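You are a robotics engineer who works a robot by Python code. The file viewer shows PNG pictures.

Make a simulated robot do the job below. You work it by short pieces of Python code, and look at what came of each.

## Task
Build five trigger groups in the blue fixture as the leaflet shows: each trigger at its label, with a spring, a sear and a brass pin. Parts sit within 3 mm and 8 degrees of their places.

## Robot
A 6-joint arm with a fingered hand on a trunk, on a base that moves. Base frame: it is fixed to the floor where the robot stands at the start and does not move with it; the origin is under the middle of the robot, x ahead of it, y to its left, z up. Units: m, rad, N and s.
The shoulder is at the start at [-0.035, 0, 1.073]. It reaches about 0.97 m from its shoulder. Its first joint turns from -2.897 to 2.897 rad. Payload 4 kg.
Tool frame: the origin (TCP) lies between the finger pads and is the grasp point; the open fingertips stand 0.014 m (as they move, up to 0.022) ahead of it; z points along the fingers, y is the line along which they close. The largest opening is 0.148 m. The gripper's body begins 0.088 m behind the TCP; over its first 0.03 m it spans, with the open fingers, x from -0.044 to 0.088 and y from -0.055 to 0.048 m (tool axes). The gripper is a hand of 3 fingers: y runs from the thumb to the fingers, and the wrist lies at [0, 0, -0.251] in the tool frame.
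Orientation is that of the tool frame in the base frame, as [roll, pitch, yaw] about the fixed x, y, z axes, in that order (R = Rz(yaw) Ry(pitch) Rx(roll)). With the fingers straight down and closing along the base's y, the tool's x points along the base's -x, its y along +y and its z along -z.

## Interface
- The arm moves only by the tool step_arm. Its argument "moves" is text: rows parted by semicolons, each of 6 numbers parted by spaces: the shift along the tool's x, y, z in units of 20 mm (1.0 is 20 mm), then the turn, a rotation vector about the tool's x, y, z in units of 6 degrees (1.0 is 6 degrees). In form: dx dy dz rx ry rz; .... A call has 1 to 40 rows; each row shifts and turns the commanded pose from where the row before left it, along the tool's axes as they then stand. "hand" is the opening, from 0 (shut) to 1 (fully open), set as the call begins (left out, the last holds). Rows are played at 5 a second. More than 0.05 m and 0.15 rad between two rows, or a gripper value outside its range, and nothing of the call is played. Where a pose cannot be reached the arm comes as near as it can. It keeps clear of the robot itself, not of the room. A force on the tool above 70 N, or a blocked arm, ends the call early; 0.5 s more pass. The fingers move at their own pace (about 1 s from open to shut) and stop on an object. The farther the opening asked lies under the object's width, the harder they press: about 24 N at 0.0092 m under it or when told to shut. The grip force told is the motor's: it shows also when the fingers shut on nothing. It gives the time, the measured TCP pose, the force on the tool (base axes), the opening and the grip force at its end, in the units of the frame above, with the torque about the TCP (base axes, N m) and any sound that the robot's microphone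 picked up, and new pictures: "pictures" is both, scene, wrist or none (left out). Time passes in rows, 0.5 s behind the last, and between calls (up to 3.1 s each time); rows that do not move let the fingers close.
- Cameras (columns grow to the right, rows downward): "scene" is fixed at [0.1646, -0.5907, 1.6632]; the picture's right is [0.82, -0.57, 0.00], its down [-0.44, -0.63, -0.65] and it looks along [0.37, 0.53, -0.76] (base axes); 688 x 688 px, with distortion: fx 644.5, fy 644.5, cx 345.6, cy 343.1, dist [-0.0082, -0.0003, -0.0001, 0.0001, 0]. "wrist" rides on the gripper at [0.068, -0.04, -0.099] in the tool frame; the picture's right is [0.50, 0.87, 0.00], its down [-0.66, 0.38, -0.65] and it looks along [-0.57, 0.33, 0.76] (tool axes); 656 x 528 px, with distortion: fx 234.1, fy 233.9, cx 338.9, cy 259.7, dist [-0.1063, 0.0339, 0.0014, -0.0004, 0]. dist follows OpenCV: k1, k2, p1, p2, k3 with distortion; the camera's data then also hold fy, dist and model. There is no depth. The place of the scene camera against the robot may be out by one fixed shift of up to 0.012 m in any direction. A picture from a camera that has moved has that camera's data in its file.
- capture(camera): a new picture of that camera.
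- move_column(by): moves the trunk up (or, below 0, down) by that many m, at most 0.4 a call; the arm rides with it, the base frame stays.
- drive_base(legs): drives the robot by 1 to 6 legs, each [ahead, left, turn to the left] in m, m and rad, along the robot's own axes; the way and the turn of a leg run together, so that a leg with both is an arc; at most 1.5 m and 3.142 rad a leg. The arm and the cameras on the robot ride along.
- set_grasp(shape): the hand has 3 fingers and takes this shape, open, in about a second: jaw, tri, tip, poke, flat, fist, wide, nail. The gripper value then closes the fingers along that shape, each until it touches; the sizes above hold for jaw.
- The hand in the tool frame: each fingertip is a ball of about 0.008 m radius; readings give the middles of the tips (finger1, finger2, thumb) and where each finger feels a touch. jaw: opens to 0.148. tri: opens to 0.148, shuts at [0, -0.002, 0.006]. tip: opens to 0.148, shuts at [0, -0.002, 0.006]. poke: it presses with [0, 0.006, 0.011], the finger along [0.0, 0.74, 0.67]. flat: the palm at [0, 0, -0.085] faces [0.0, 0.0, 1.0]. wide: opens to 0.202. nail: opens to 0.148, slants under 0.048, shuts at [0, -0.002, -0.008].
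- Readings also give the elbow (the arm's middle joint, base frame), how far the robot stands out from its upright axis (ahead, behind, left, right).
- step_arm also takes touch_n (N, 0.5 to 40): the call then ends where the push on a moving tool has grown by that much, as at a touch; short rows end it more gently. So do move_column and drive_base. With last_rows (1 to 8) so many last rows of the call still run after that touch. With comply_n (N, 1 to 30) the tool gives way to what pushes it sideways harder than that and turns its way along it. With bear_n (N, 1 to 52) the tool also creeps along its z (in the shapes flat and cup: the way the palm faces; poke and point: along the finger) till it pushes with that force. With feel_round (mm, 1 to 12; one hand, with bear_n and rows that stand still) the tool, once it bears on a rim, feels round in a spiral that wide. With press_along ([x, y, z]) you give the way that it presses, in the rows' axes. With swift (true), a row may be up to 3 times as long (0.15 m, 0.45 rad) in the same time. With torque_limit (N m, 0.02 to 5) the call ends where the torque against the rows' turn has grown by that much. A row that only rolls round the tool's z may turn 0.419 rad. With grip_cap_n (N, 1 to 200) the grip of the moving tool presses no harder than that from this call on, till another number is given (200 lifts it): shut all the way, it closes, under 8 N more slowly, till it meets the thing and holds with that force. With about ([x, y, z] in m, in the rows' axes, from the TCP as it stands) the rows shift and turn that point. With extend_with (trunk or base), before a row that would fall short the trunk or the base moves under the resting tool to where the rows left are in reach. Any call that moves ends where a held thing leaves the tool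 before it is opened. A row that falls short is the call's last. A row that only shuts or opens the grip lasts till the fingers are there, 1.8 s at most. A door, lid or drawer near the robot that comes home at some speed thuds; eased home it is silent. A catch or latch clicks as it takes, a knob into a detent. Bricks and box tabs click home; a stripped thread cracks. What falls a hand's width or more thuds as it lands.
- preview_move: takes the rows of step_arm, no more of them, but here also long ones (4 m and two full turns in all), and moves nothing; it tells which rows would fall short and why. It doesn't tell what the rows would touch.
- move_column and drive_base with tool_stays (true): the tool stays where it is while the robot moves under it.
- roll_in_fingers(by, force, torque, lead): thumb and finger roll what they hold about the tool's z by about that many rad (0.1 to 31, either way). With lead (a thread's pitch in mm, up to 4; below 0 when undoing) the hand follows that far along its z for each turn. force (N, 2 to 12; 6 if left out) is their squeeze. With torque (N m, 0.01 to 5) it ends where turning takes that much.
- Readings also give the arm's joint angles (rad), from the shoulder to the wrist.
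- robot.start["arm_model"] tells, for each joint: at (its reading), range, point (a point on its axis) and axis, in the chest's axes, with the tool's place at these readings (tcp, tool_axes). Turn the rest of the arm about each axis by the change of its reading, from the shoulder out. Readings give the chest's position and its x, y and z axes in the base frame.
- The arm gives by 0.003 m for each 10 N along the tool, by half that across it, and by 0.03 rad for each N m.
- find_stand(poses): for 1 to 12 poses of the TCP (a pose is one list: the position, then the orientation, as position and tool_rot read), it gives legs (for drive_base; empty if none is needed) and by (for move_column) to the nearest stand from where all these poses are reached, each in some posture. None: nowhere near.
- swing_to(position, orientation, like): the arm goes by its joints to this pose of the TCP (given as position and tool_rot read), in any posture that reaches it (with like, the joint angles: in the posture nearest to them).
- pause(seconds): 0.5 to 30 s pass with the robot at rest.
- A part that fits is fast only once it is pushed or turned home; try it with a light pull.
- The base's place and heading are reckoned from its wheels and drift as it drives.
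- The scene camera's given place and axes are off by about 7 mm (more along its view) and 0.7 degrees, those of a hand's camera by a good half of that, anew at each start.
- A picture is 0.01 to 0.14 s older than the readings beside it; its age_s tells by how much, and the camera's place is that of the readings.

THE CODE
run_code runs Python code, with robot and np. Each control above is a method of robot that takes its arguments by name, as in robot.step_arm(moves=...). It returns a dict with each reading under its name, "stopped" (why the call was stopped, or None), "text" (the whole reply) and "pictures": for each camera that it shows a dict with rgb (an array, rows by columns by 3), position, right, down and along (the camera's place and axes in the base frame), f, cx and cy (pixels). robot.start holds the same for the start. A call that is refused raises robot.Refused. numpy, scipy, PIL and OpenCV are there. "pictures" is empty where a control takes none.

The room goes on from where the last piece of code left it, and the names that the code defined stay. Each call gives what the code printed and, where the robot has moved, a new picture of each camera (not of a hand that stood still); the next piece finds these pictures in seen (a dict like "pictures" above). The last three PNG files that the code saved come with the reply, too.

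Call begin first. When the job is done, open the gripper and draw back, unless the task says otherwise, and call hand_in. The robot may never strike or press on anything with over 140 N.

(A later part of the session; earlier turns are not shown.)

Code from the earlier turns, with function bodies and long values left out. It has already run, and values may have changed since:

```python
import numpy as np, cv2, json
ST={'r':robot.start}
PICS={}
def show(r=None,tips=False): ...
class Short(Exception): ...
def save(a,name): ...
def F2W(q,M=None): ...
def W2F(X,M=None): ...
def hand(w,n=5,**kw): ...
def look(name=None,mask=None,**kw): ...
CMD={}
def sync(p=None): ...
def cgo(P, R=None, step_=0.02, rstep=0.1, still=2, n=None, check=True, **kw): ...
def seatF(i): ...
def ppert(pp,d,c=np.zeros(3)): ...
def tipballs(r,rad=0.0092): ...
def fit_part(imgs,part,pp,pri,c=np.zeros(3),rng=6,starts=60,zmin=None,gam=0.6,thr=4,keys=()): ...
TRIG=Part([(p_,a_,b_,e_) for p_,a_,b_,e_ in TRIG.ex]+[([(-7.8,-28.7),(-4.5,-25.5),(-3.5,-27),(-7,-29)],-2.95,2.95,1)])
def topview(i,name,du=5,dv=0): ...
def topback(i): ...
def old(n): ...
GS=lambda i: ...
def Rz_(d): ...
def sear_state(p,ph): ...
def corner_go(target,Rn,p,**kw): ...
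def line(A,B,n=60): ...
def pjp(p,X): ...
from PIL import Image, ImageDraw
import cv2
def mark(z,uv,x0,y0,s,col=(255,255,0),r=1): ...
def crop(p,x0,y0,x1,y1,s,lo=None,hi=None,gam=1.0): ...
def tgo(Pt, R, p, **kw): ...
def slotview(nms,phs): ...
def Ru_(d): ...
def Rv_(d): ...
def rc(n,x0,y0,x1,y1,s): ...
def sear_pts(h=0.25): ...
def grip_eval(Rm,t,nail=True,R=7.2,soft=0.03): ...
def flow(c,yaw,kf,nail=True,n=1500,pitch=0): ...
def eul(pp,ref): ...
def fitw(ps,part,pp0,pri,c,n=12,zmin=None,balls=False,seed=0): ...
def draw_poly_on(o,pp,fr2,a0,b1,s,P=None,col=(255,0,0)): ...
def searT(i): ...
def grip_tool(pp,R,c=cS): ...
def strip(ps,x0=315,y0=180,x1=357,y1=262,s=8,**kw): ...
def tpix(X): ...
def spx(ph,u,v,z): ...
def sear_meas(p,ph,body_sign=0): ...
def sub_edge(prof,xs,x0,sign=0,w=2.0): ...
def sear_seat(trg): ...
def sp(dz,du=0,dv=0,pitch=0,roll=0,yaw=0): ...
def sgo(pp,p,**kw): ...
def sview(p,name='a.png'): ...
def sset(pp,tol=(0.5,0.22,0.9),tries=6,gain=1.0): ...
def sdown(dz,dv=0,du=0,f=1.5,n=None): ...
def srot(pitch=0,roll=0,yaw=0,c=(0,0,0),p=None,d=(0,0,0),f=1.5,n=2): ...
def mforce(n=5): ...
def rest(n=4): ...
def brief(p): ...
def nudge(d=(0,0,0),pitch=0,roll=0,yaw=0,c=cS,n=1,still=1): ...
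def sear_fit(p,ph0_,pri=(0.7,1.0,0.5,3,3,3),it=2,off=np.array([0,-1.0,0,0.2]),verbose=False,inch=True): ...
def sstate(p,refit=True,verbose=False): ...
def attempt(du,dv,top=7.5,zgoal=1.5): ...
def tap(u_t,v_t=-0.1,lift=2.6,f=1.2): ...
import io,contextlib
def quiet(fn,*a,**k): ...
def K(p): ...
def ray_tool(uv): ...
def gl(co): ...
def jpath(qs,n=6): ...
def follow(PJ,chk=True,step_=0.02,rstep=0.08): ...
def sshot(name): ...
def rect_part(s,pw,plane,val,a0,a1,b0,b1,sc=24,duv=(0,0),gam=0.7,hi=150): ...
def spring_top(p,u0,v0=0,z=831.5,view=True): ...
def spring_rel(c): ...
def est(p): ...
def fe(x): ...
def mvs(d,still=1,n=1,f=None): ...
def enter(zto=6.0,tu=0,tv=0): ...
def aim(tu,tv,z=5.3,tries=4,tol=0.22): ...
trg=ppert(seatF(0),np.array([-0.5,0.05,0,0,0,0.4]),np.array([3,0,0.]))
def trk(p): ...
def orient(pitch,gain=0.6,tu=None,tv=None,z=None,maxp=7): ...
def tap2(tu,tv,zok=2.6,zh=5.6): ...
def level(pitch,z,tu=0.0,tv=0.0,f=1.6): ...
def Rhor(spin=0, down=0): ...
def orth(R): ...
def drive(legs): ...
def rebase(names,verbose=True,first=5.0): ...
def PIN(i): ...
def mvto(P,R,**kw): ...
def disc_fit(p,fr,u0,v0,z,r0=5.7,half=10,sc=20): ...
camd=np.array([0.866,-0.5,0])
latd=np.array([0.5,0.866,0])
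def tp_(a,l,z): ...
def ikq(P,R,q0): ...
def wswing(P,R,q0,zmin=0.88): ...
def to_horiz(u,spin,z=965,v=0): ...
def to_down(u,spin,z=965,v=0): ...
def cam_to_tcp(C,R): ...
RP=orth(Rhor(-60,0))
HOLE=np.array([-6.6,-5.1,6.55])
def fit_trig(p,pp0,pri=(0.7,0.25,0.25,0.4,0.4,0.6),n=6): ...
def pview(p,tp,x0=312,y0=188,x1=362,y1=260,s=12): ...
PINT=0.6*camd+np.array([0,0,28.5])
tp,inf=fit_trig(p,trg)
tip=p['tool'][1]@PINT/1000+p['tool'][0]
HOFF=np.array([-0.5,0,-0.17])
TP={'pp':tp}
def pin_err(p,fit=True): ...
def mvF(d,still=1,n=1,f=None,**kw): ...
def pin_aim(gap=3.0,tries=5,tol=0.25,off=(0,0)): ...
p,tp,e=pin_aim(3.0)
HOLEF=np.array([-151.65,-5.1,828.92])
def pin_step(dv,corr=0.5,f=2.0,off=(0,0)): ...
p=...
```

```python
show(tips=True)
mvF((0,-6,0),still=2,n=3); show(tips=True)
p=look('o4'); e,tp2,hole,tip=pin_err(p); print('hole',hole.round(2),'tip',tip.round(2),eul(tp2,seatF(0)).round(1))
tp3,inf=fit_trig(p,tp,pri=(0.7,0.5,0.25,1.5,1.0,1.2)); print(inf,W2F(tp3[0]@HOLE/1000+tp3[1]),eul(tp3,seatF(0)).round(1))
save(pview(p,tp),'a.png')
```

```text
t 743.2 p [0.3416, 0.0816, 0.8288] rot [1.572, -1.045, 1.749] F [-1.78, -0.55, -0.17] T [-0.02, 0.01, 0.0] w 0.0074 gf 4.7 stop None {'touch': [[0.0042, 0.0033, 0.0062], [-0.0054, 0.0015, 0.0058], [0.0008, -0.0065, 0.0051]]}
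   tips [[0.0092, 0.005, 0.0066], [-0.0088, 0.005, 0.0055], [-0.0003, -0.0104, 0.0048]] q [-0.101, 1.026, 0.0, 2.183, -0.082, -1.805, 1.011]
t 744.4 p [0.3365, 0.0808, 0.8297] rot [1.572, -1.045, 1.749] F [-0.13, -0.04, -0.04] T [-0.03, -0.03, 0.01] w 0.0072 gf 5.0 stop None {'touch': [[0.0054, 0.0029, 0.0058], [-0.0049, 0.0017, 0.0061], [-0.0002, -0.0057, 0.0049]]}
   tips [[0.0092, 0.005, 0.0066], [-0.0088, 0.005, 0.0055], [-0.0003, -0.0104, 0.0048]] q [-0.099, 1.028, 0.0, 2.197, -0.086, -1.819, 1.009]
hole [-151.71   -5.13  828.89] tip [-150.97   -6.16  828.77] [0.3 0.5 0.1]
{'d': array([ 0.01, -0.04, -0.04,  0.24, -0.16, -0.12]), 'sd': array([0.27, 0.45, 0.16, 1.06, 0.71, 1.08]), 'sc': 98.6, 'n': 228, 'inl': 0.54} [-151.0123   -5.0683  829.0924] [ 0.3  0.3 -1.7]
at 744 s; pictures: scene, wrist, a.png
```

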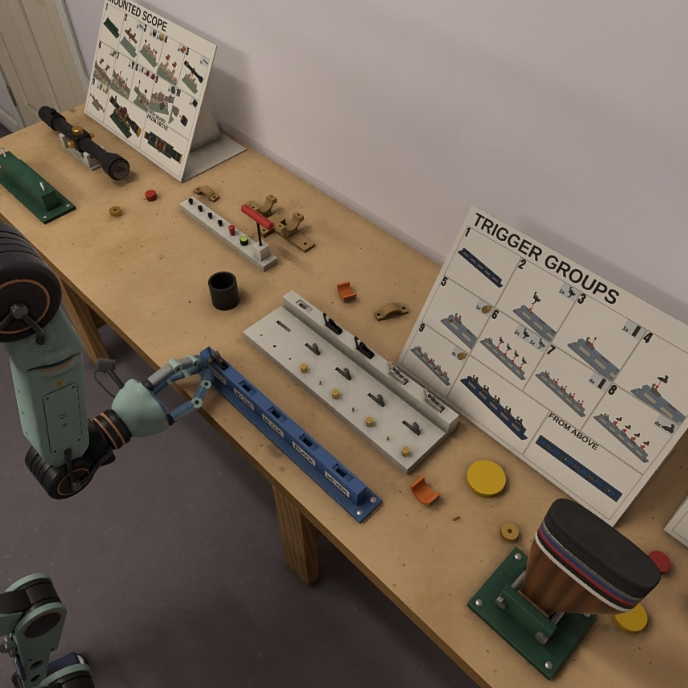

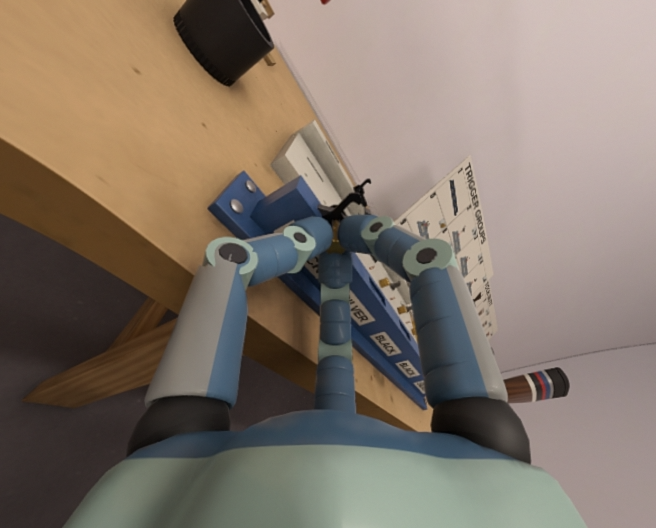

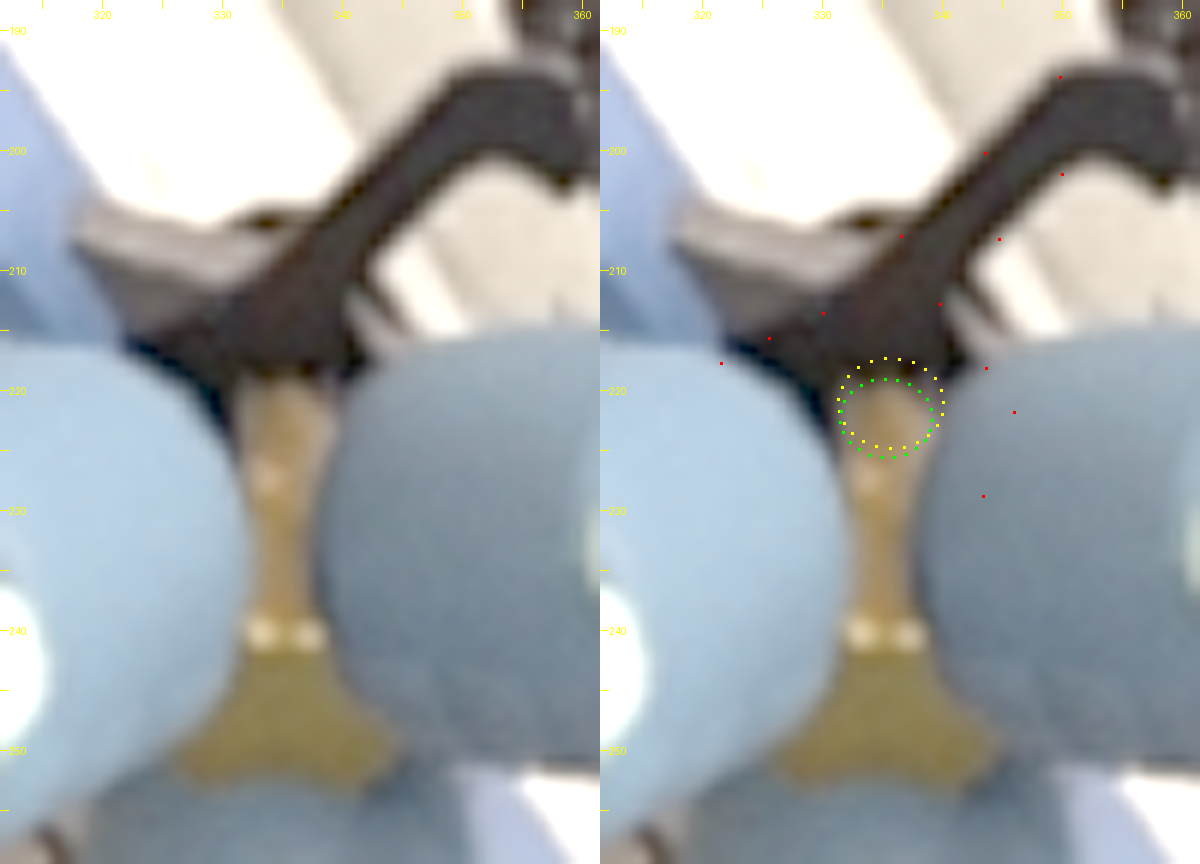

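```python
mvF((0,-8,0),still=2,n=3); show(tips=True)
p=look('o5'); print(W2F(p['tool'][0]))
ims=[crop(PICS[n],322,208,348,260,12,gam=0.6,lo=0,hi=190) for n in ('n5','o2','o5')]
save(np.hstack(ims),'a.png')
im=np.array(Image.open('p5.png').convert('RGB'))
A=cv2.resize(im[30:190,750:920],None,fx=4,fy=4,interpolation=cv2.INTER_CUBIC)
B=np.ascontiguousarray(rc('p11',185,70,225,110,16)); C_=np.ascontiguousarray(rc('p2',435,0,490,40,12))
save(np.hstack([A,B]),'b.png')
```

```text
t 745.5 p [0.3276, 0.0784, 0.8286] rot [1.572, -1.045, 1.747] F [0.06, 0.45, -0.27] T [0.04, -0.04, -0.02] w 0.0073 gf 5.3 stop None {'touch': [[0.0054, 0.003, 0.0064], [-0.0052, 0.002, 0.0051], [-0.0002, -0.0057, 0.0049]]}
   tips [[0.0092, 0.005, 0.0066], [-0.0092, 0.0043, 0.0045], [-0.0003, -0.0104, 0.0048]] q [-0.098, 1.031, 0.0, 2.218, -0.087, -1.845, 1.005]
[-151.3377  -43.7083  828.6074]
at 746 s; pictures: scene, wrist, a.png, b.png
```

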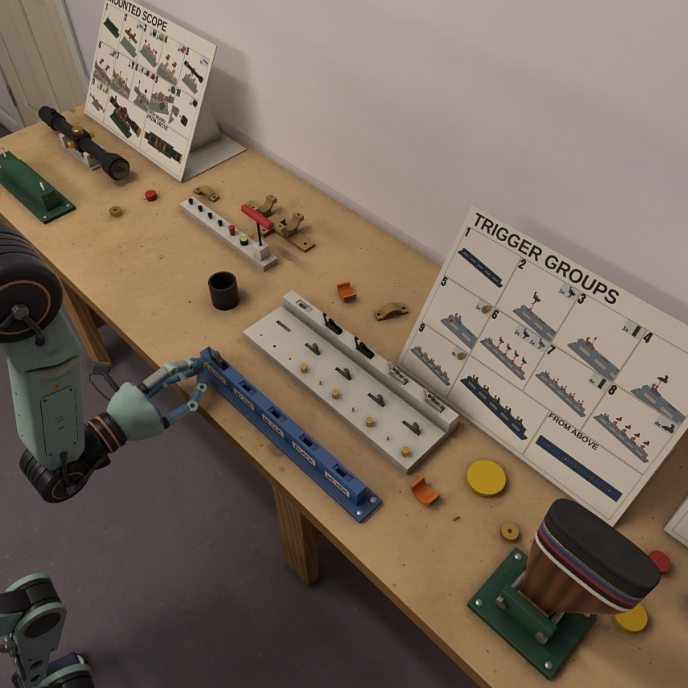

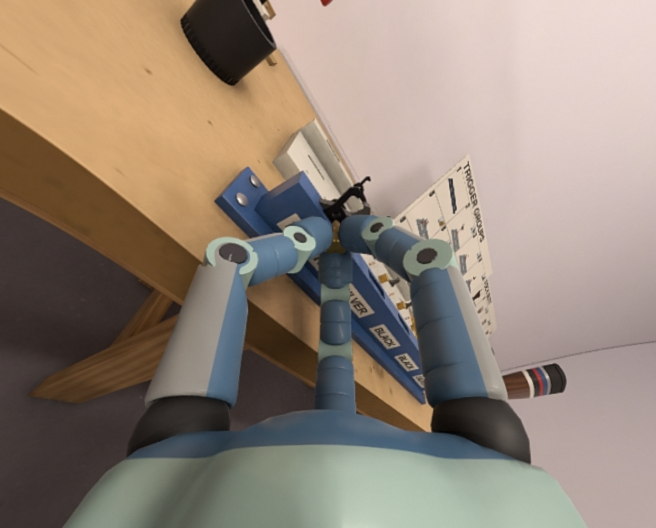

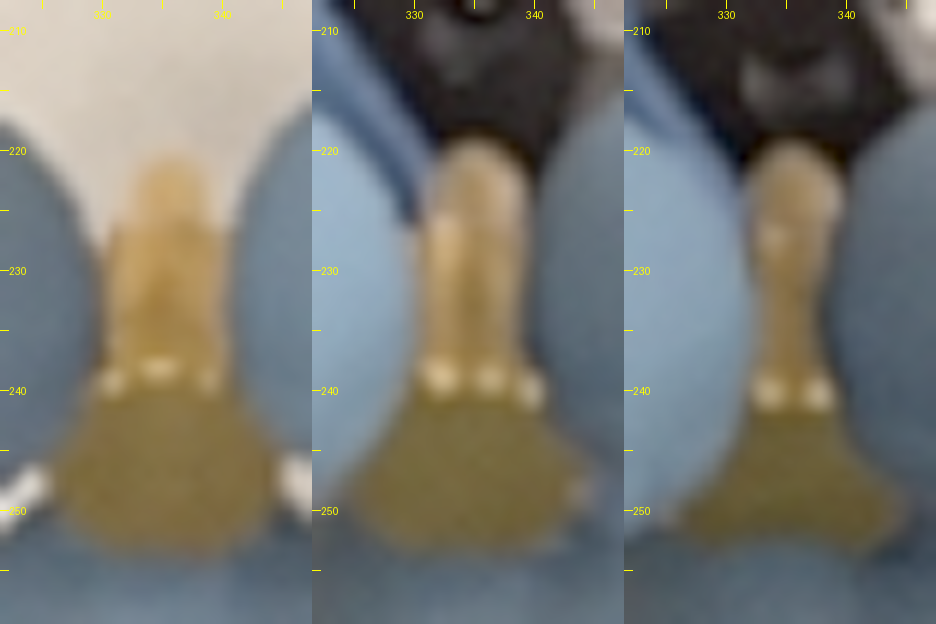

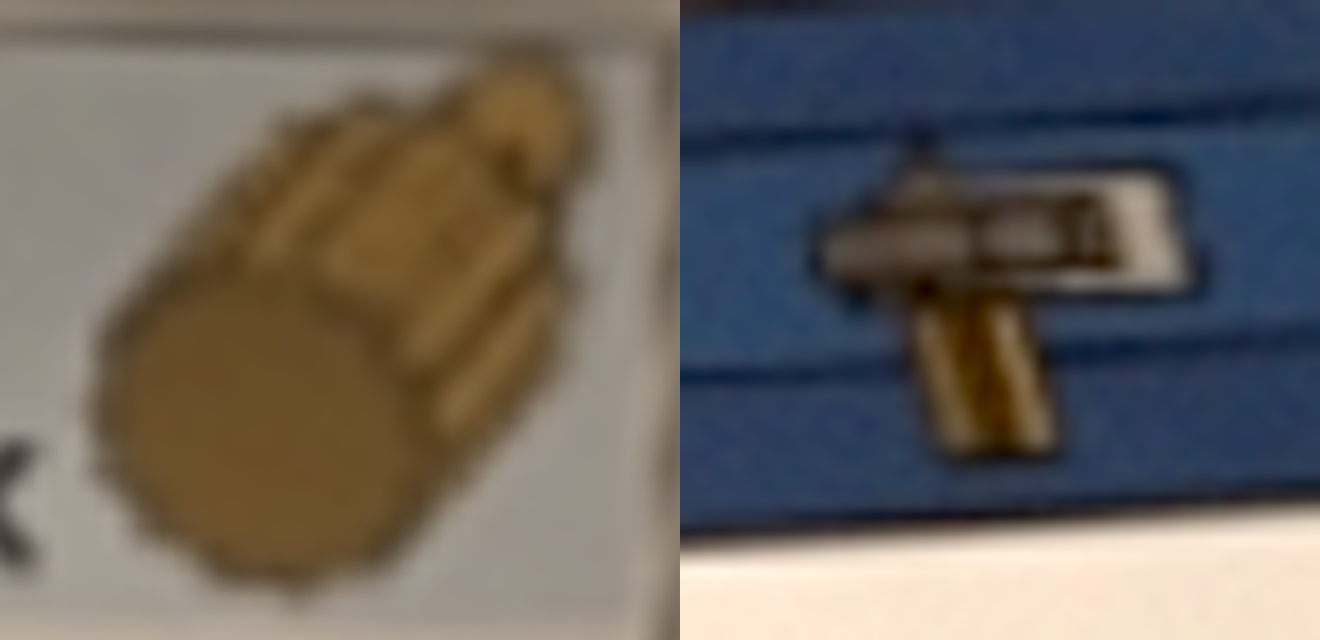

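```python
PINT=0.8*camd+0.1*latd+np.array([0,0,27.5])
def pin_state(p):
    tip=W2F(p['tool'][1]@PINT/1000+p['tool'][0]); return tip-HOLEF
def pin_aim2(gap=3.5,tries=5,tol=0.25,off=(0,0)):
    for k in range(tries):
        p=look(); e=-pin_state(p)+np.array([off[0],-gap,off[1]])
        if abs(e[0])<tol and abs(e[2])<tol and abs(e[1])<1.0 or k==tries-1: print('  aimed',e.round(2)); return p,e
        g=np.where(np.abs(e)<[tol*0.7,0.8,tol*0.7],0,e)*np.array([0.65,0.9,0.65])
        mvF(g,n=max(1,int(abs(g[1])/3)),f=2.0 if abs(g[1])>2 else None)
p,e=pin_aim2(3.0,off=(0.2,-0.1))
ims=[]
for k in range(7):
    ok,p,x,fo=pin_step(1.4,f=4.0,off=(0.2,-0.1)); ims.append(crop(p,322,205,348,260,7,gam=0.6,lo=0,hi=190))
    if not ok or fo[1]<-3.0 or x[1]>6.5: break
PICS['o6']=p; show(tips=True)
save(np.hstack(ims),'a.png'); save(pview(p,tp),'b.png')
```

```text
aimed [ 1.64 -0.3   0.78]
free tip-hole [-1.03 -1.36  0.23] F [-0.01 -0.17 -0.04] w 0.0071 [0.0065 0.0062 0.0051]
free tip-hole [-0.33 -0.65 -0.47] F [ 0.07  0.16 -0.18] w 0.0071 [0.0053 0.0051 0.0051]
free tip-hole [ 1.21  1.35 -0.52] F [ 0.16 -1.16  0.31] w 0.0072 [0.0052 0.0048 0.0044]
free tip-hole [ 1.27  2.86 -0.24] F [-0.23 -1.83 -0.09] w 0.0075 [0.0057 0.0046 0.0051]
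free tip-hole [-0.06  4.95 -0.19] F [-0.02 -2.1   0.27] w 0.0079 [0.0058 0.0045 0.0051]
free tip-hole [ 1.17  6.82 -0.29] F [-0.61 -3.02  0.39] w 0.008 [0.0055 0.0054 0.0049]
t 758.4 p [0.3458, 0.0814, 0.8298] rot [1.572, -1.046, 1.751] F [-3.08, 0.07, 0.39] T [-0.01, 0.01, -0.01] w 0.008 gf 5.2 stop None {'touch': [[0.0047, 0.0032, 0.0055], [-0.0052, 0.0024, 0.0054], [0.0001, -0.0058, 0.0049]]}
   tips [[0.0088, 0.0046, 0.0047], [-0.0092, 0.0044, 0.0048], [-0.0012, -0.0112, 0.0038]] q [-0.099, 1.026, 0.0, 2.173, -0.086, -1.794, 1.011]
at 758 s; pictures: scene, wrist, a.png, b.png
```

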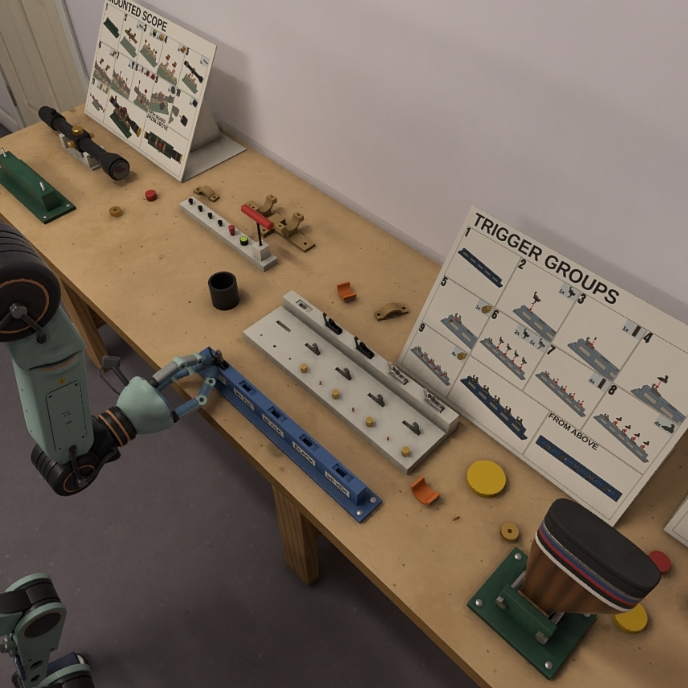

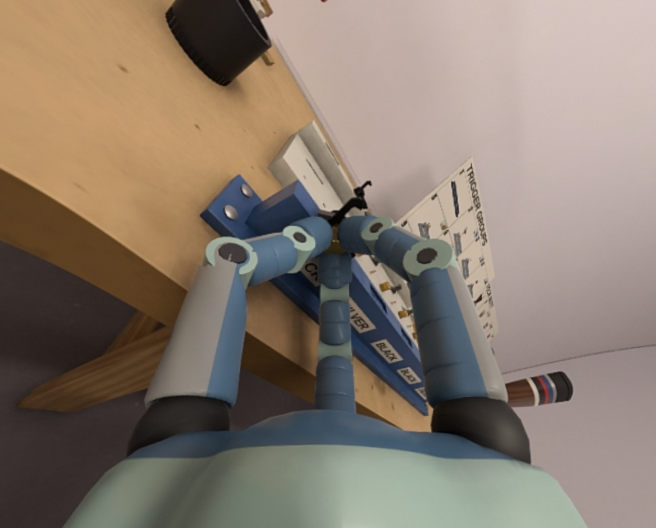

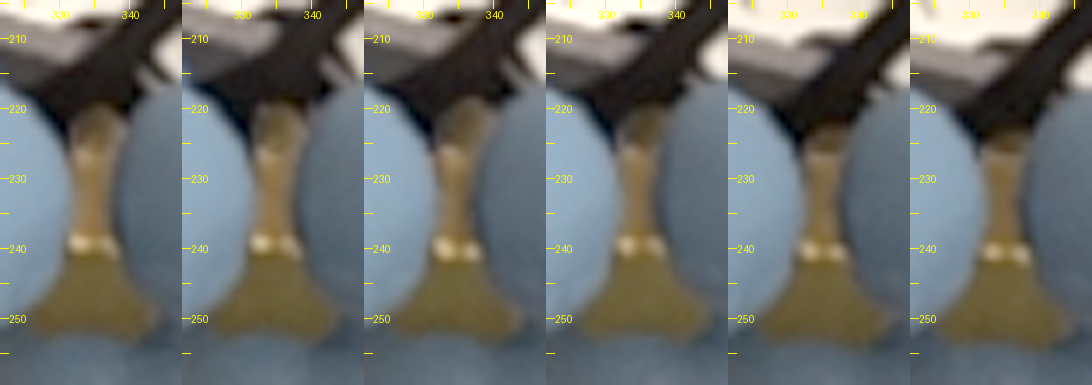

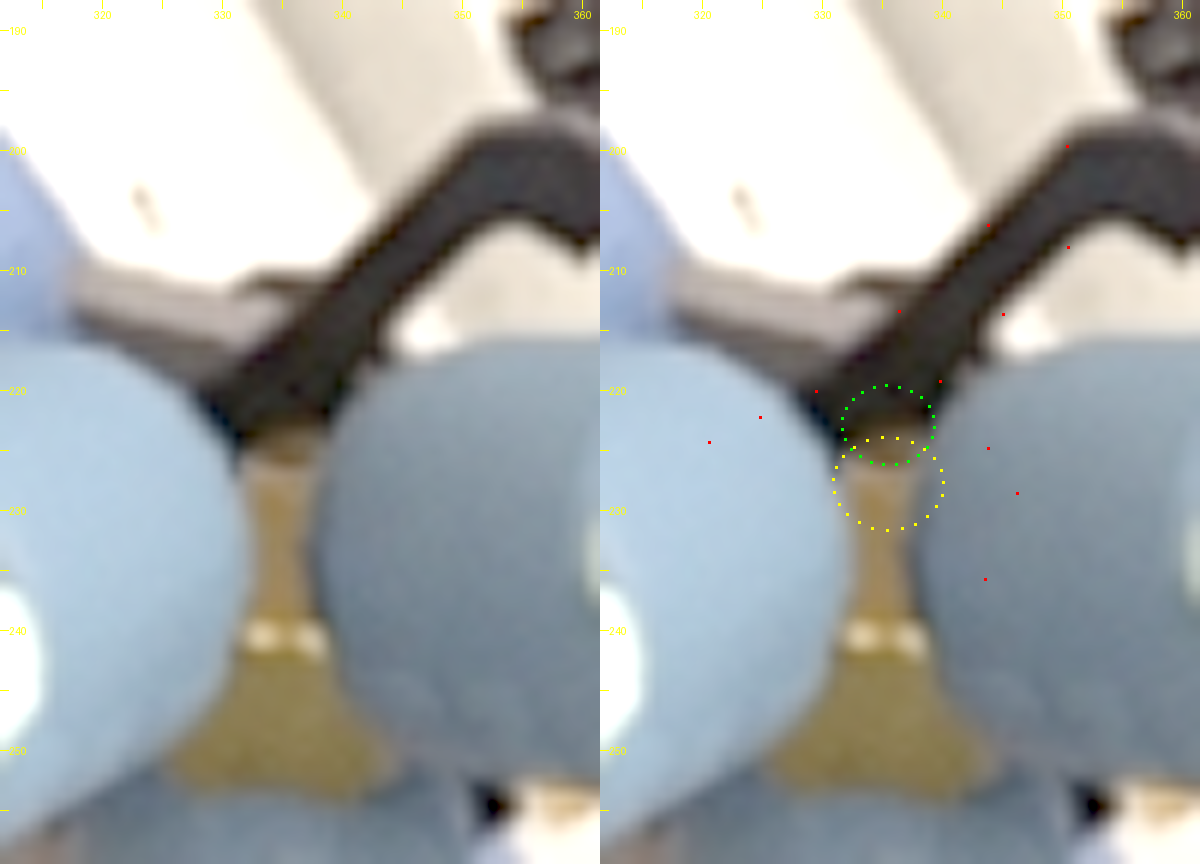

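```python
import inspect
p=look('pin0_a')
print(ST['r']['text'])
print('TCP F',W2F(p['tool'][0]).round(2),'CMD',W2F(CMD['P']).round(2), 'tip', (W2F(p['tool'][1]@PINT/1000+p['tool'][0])-HOLEF).round(2))
save(crop(p,280,160,400,300,7,gam=0.5,lo=0,hi=180),'a.png')
```

```text
clock: 758.4
position: [0.3458, 0.0814, 0.8298]
tool_rot: [1.572, -1.046, 1.751]
force: [-3.7, 0.6, 0.2]
mean force: [-3.08, 0.07, 0.39]
torque: [-0.01, 0.01, -0.01]
width: 0.008
gripper_force: 5.2
shape: tip
fingertips: [[0.0088, 0.0046, 0.0047], [-0.0092, 0.0044, 0.0048], [-0.0012, -0.0112, 0.0038]]
touch: [[0.0047, 0.0032, 0.0055], [-0.0052, 0.0024, 0.0054], [0.0001, -0.0058, 0.0049]]
joint angles: [-0.099, 1.026, 0.0, 2.173, -0.086, -1.794, 1.011]
elbow: [0.139, 0.0348, 1.1735]
joints allow a turn about the tool's z of: [1.92, -4.014]
trunk travel left (down, up): [-0.225, 0.092]
robot x, y, heading: [-0.1876, -0.0022, 0.001]
stands out: [0.55, 0.303, 0.354, 0.26]
chest position: [-0.2505, 0.0006, 1.0776]
chest axes: [[0.9857, -0.0004, -0.1683], [0.0004, 1.0, 0.0], [0.1683, -0.0001, 0.9857]]
TCP F [-149.69  -25.82  828.16] CMD [-150.11  -25.37  829.63] tip [ 1.2   6.78 -0.25]
at 758 s; pictures: a.png
```

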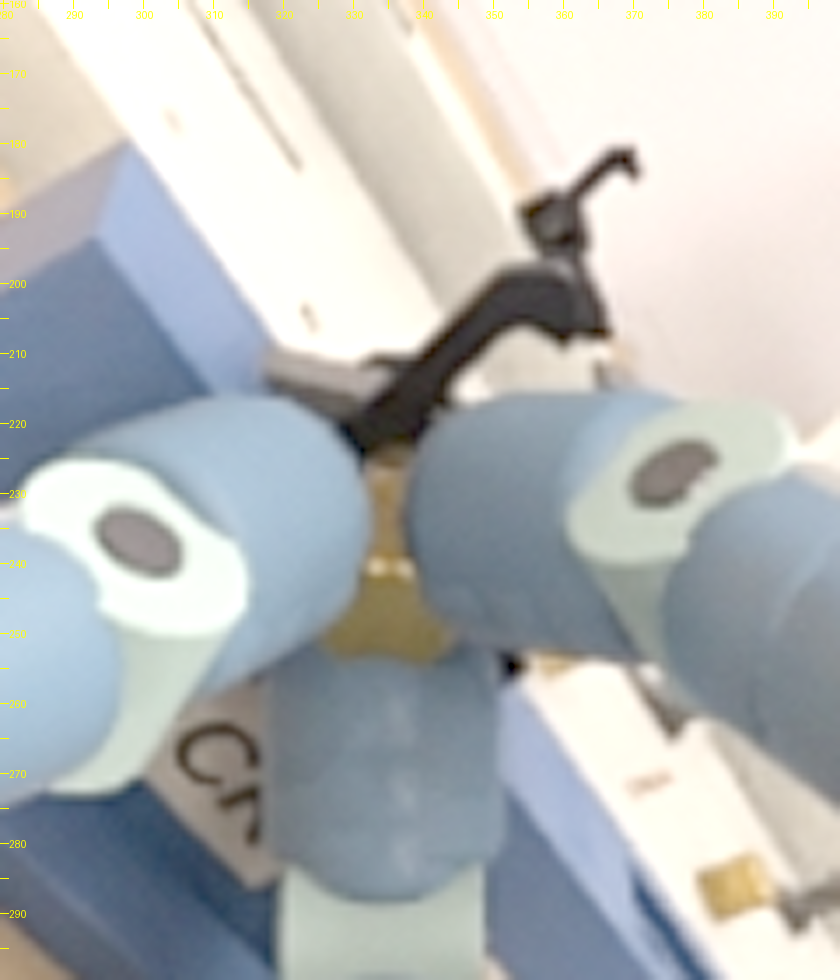

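```python
def pstate(tag=''):
    p=look(); fo=rest(3); 
    print(tag,'TCP',W2F(p['tool'][0]).round(2),'tip-hole',(W2F(p['tool'][1]@PINT/1000+p['tool'][0])-HOLEF).round(2),'F',fo,'w',ST['r']['width'],'touch',ST['r'].get('touch'))
    return p
mvF((-0.5,-0.7,0),still=2); p1=pstate('eased')
hand(0.068,4); p2=pstate('opened')
save(np.hstack([crop(q,300,180,380,280,7,gam=0.6,lo=0,hi=200) for q in (p1,p2)]),'a.png')
```

```text
eased TCP [-150.18  -26.05  828.32] tip-hole [ 0.72  6.55 -0.1 ] F [ 0.49 -0.71  0.06] w 0.0082 touch [[0.0054, 0.0029, 0.0052], [-0.0047, 0.0019, 0.0049], [0.0003, -0.0061, 0.0044]]
opened TCP [-150.82  -26.41  828.46] tip-hole [0.08 6.19 0.04] F [-0.21 -0.31  0.04] w 0.01 touch [[0.0053, 0.0026, 0.0058], [-0.0049, 0.0019, 0.0048], [-0.0001, -0.0063, 0.0052]]
at 762 s; pictures: scene, wrist, a.png
```

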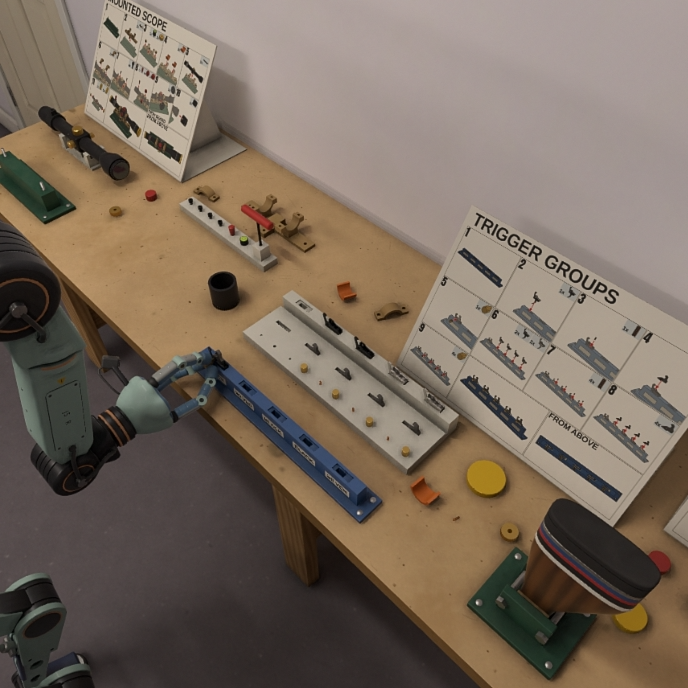

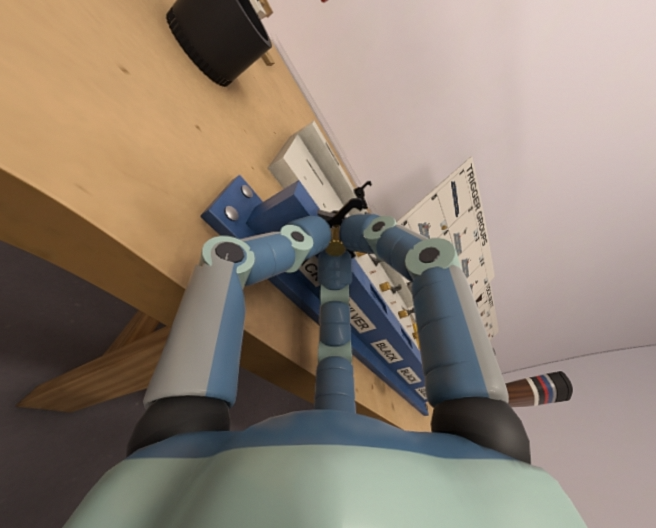

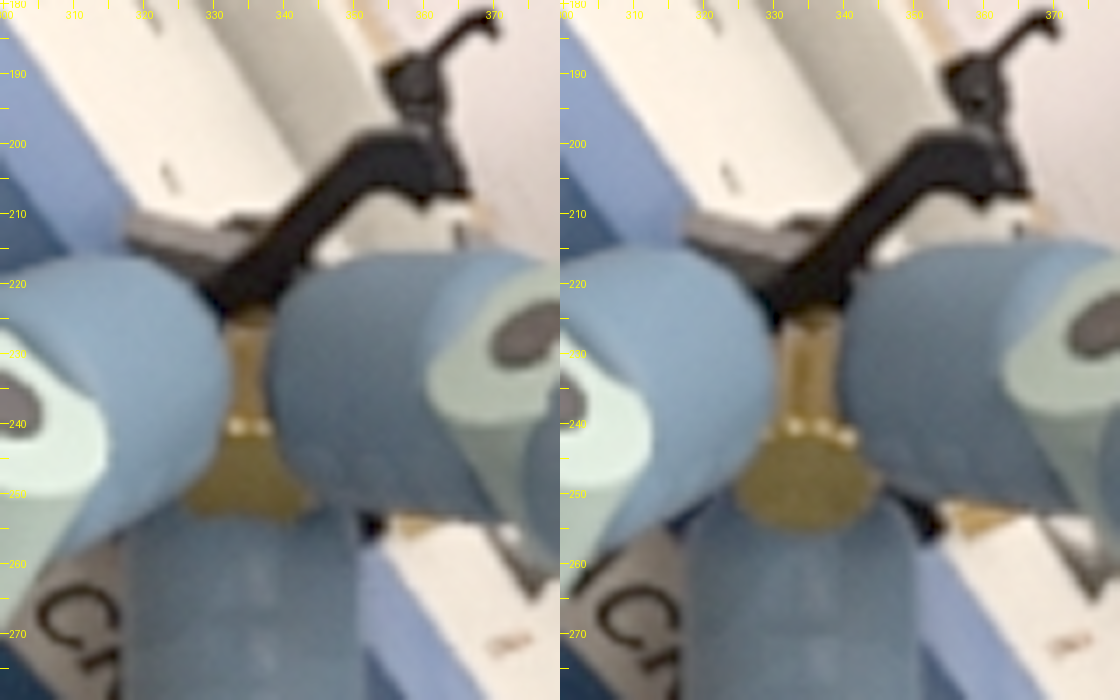

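```python
hand(0.088,4); p3=pstate('opened more')
print(ST['r']['fingertips'])
save(np.hstack([crop(q,300,180,380,280,7,gam=0.6,lo=0,hi=200) for q in (p2,p3)]),'a.png')
```

```text
opened more TCP [-150.84  -26.16  828.42] tip-hole [ 0.05  6.44 -0.  ] F [0.04 0.07 0.18] w 0.0135 touch None
[[0.0123, 0.007, 0.0052], [-0.0122, 0.0065, 0.0069], [-0.0002, -0.0131, 0.0053]]
at 764 s; pictures: scene, wrist, a.png
```

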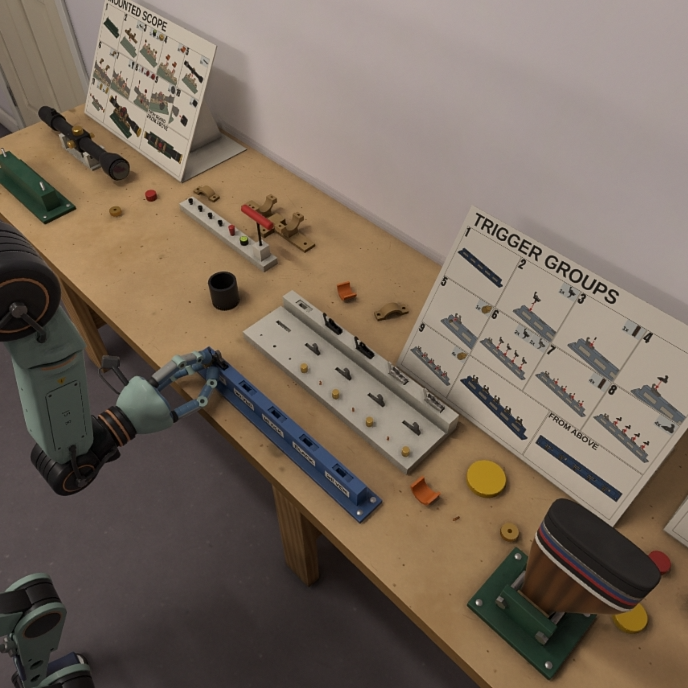

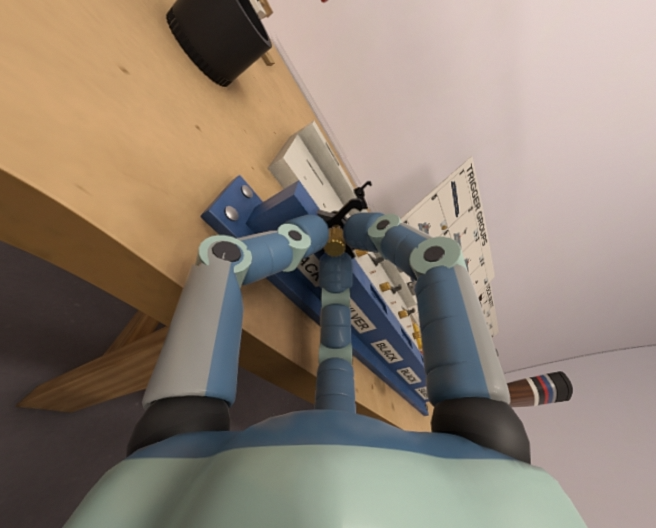

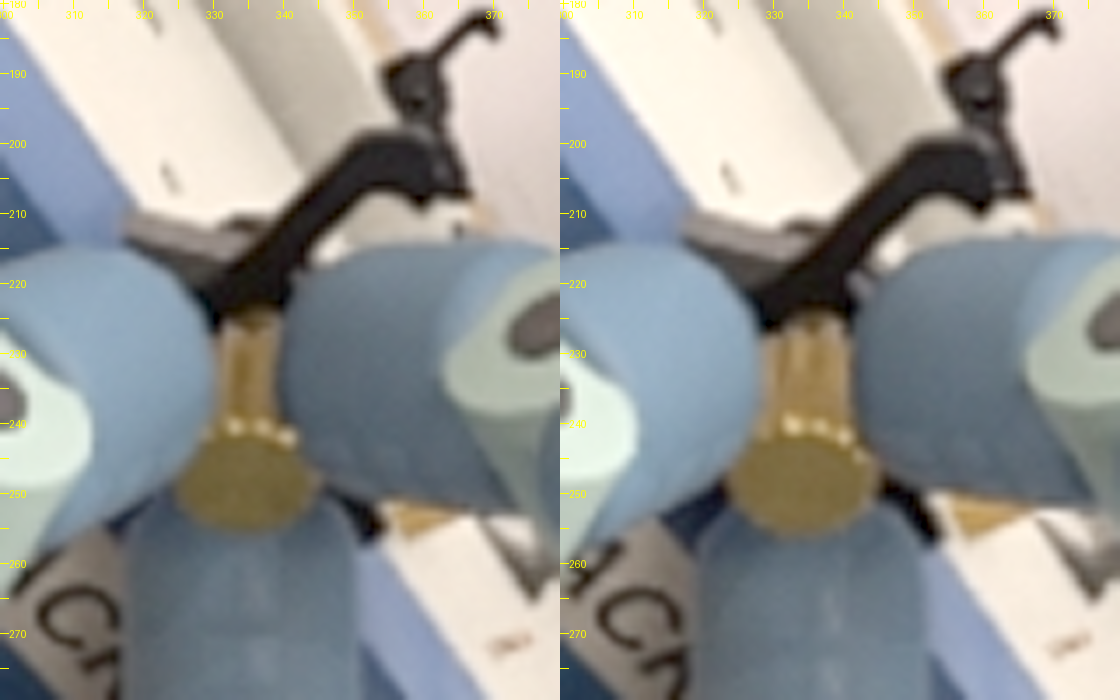

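```python
mvF((0,-6,0),n=3,still=1); p4=pstate('back6')
mvF((0,-14,0),n=3,still=1); p5=pstate('back20')
PICS['pin0_b']=p5
def head_fit(p,vend,uz=(0,0)):
    t=np.linspace(0,6.283,30)
    A=np.array([F2W((HOLEF[0]+uz[0]+5.7*np.cos(a),vend,HOLEF[2]+uz[1]+5.7*np.sin(a))) for a in t])
    B=np.array([F2W((HOLEF[0]+uz[0]+5.7*np.cos(a),vend+13,HOLEF[2]+uz[1]+5.7*np.sin(a))) for a in t])
    return pjp(p,A),pjp(p,B)
ims=[]
for q in (p4,p5):
    z=crop(q,300,165,380,265,7,gam=0.6,lo=0,hi=200)
    A,B=head_fit(q,-25.5)
    z=mark(z,A,300,165,7,r=1,col=(255,0,0)); z=mark(z,B,300,165,7,r=1,col=(0,255,0)); ims.append(z)
save(np.hstack(ims),'a.png')
```

```text
back6 TCP [-150.55  -31.34  827.25] tip-hole [ 0.34  1.26 -1.16] F [-0.17 -0.27  0.37] w 0.0129 touch None
back20 TCP [-151.04  -47.34  828.24] tip-hole [ -0.16 -14.74  -0.2 ] F [-0.03 -0.02 -0.04] w 0.0129 touch None
at 769 s; pictures: scene, wrist, a.png
```

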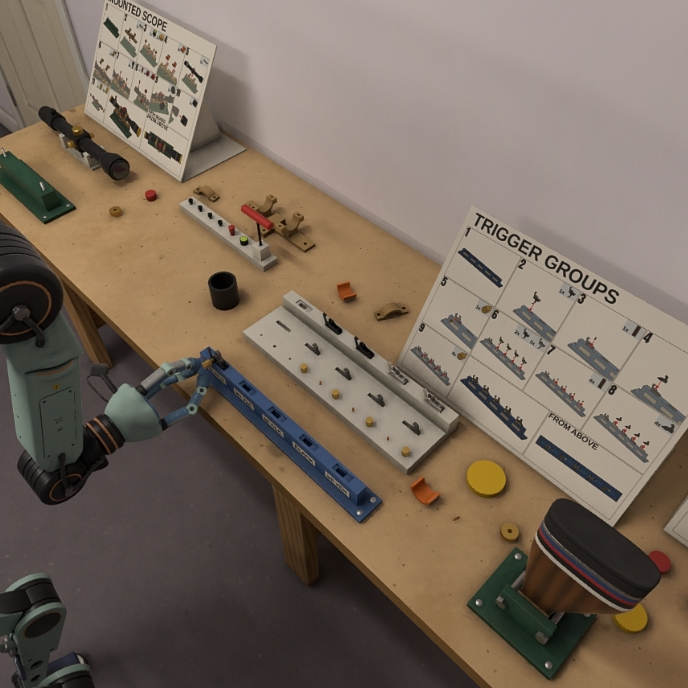

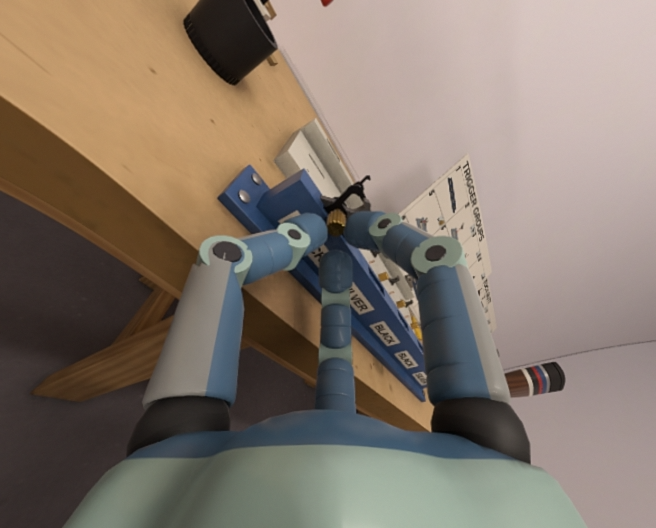

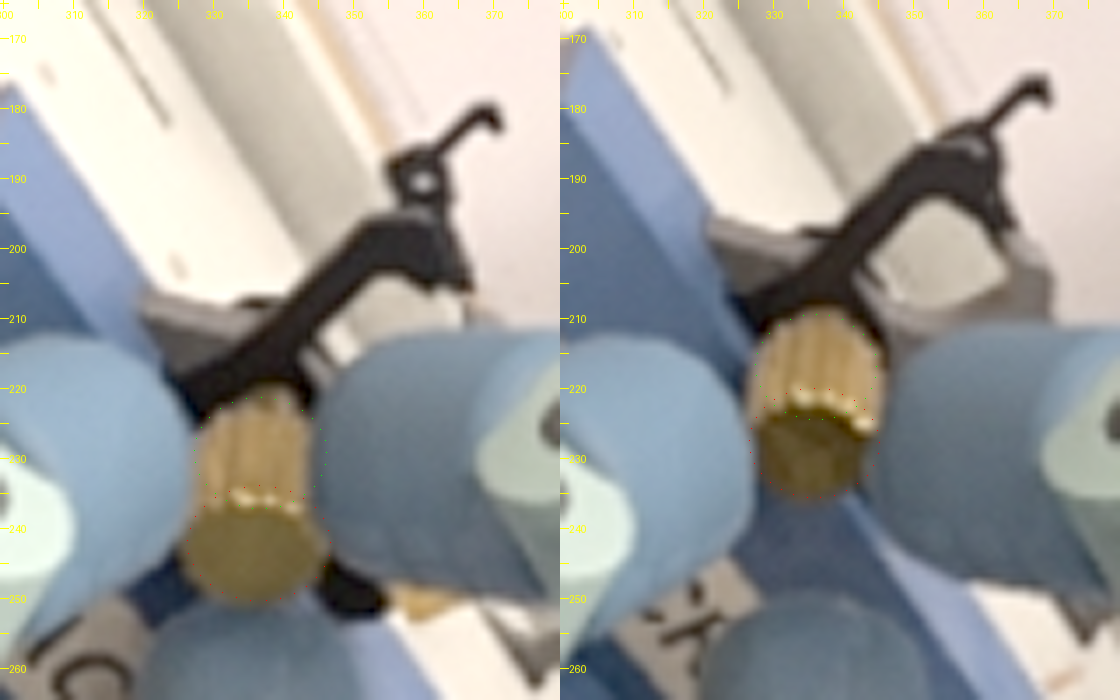

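```python
hand(0.0,6,grip_cap_n=12); p=pstate('shut'); print(ST['r']['fingertips'])
def cup_step(dv,f=5.0,corr=0.5,cup=(0,-0.7,13.5)):
    p=look(); c=W2F(p['tool'][1]@np.array(cup)/1000+p['tool'][0]); e=HOLEF-c
    g=np.clip(e,-0.8,0.8)*corr*(np.abs(e)>0.15); g[1]=dv
    ok=mvF(g,still=2,n=2,f=f)
    fo=rest(2); p=look(); c=W2F(p['tool'][1]@np.array(cup)/1000+p['tool'][0])
    print('free' if ok else 'HIT','cup-hole',(c-HOLEF).round(2),'TCPv',W2F(p['tool'][0])[1].round(2),'F',fo,'w',ST['r']['width'],ST['r'].get('touch'))
    return ok,p,fo
for k in range(5):
    ok,p,fo=cup_step(1.5,f=3)
    if not ok: break
save(crop(p,300,165,380,265,7,gam=0.6,lo=0,hi=200),'a.png')
```

```text
shut TCP [-150.98  -47.34  828.23] tip-hole [ -0.1  -14.74  -0.21] F [-0.07  0.08  0.12] w 0.0 touch None
[[0.0051, 0.004, 0.0067], [-0.0056, 0.0036, 0.0066], [0.0001, -0.0061, 0.0057]]
free cup-hole [  0.67 -25.9   -0.51] TCPv -44.5 F [ 0.   -0.03 -0.04] w 0.0 None
free cup-hole [ -0.09 -25.27  -0.41] TCPv -43.86 F [ 0.2  -0.29 -0.2 ] w 0.0 None
free cup-hole [ -0.64 -23.8   -0.52] TCPv -42.4 F [ 0.08 -0.37 -0.11] w 0.0 None
free cup-hole [  0.24 -22.5   -0.19] TCPv -41.09 F [-0.01 -1.03 -0.24] w 0.0 None
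free cup-hole [  0.56 -21.67   0.59] TCPv -40.27 F [ 0.03 -3.03 -0.78] w 0.0 None
at 780 s; pictures: scene, wrist, a.png
```

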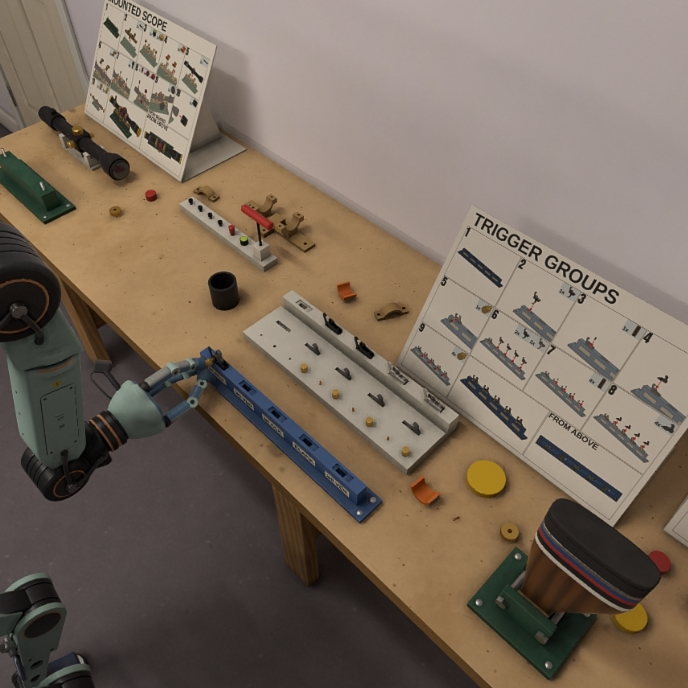

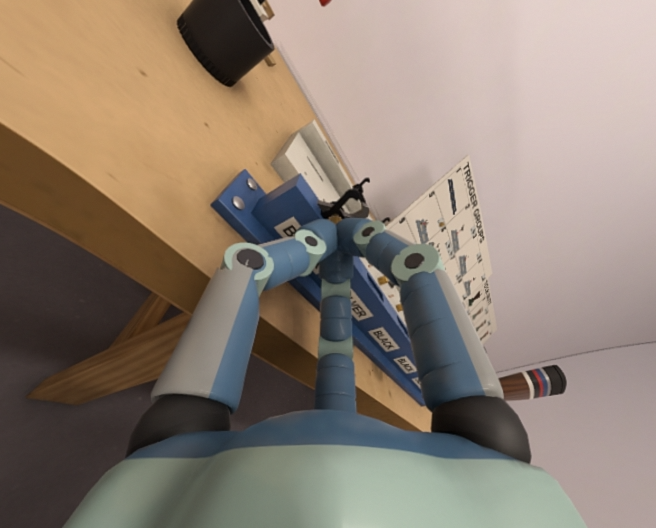

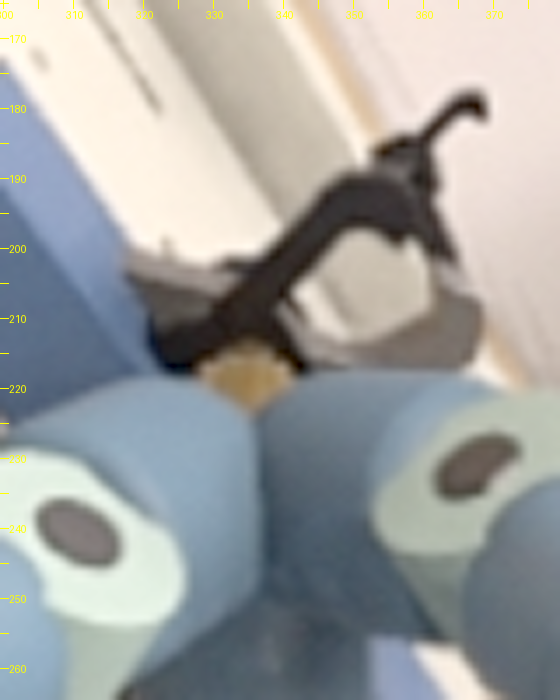

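```python
for k in range(6):
    ok,p,fo=cup_step(1.3,f=5)
    if not ok or fo[1]<-8: break
save(crop(p,300,165,380,265,7,gam=0.6,lo=0,hi=200),'a.png')
```

```text
free cup-hole [  0.63 -20.75   0.2 ] TCPv -39.35 F [ 0.19 -4.83  0.56] w 0.0 None
free cup-hole [ -0.69 -19.67   0.06] TCPv -38.27 F [ 0.99 -5.25 -0.2 ] w 0.0 None
free cup-hole [  0.65 -19.11   0.48] TCPv -37.71 F [ 0.2  -7.59 -0.22] w 0.0 None
free cup-hole [ -0.12 -18.64   0.13] TCPv -37.23 F [ 0.34 -9.58  1.81] w 0.0 None
at 787 s; pictures: scene, wrist, a.png
```

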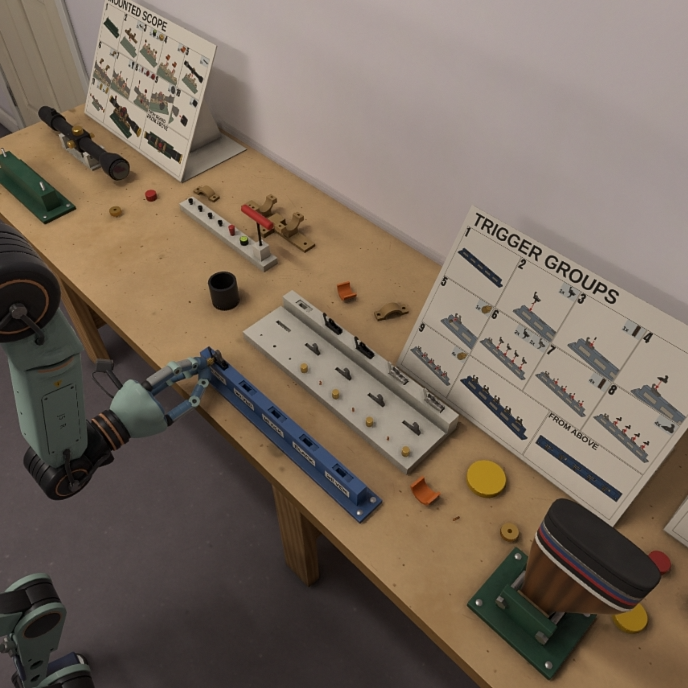

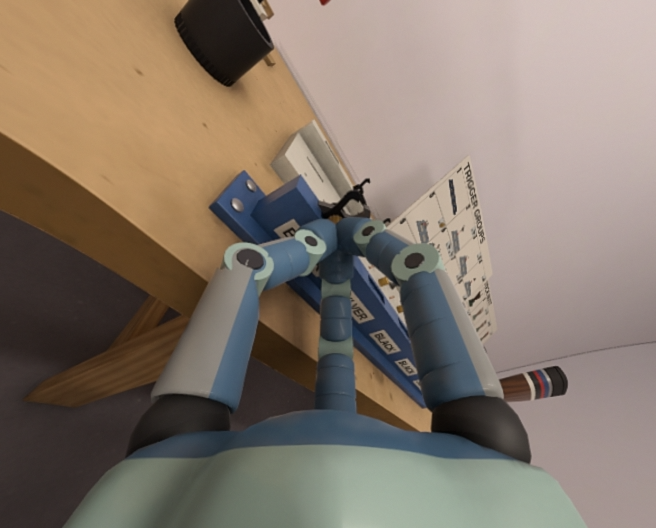

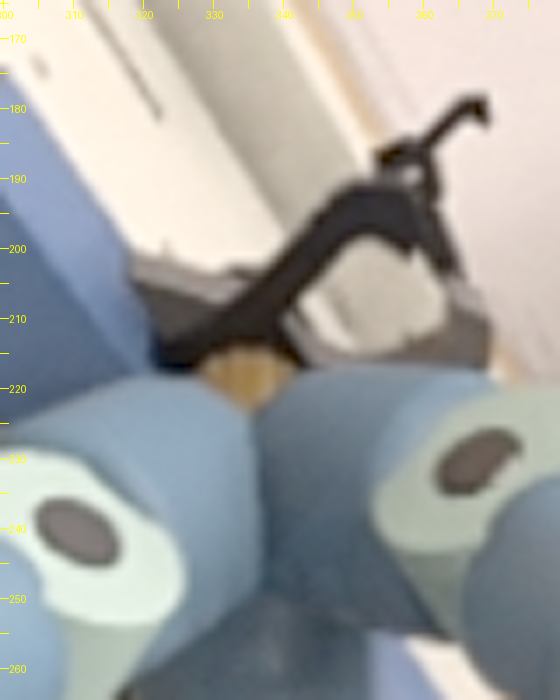

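```python
mvF((0,-4,0),n=2,still=1); p=pstate('b'); mvF((0,-12,0),n=2,still=1)
hand(0.2,3); p5=pstate('back'); PICS['pin0_c']=p5
P0=CMD['P'].copy()
cgo(F2W((HOLEF[0]+25,-50,880)),RP,still=2); p6=look('pin0_d')
def headview(q,vend,s=8,w=40):
    c=pjp(q,np.array([F2W((HOLEF[0],-10,HOLEF[2]))]))[0].round().astype(int)
    x0,y0=c[0]-w,c[1]-w
    z=crop(q,x0,y0,x0+2*w,y0+2*w,s,gam=0.6,lo=0,hi=200)
    A,B=head_fit(q,vend)
    z=mark(z,A,x0,y0,s,r=1,col=(255,0,0)); z=mark(z,B,x0,y0,s,r=1,col=(0,255,0)); return z
save(np.hstack([headview(p5,-21.5),headview(p6,-21.5)]),'a.png')
```

```text
b TCP [-151.68  -37.96  829.37] tip-hole [-0.77 -5.37  0.97] F [ 0.99 -2.64  0.51] w 0.0 touch None
back TCP [-151.11  -49.17  828.27] tip-hole [ -0.26 -16.58  -0.15] F [ 0.02 -0.07 -0.03] w 0.0292 touch None
at 792 s; pictures: scene, wrist, a.png
```

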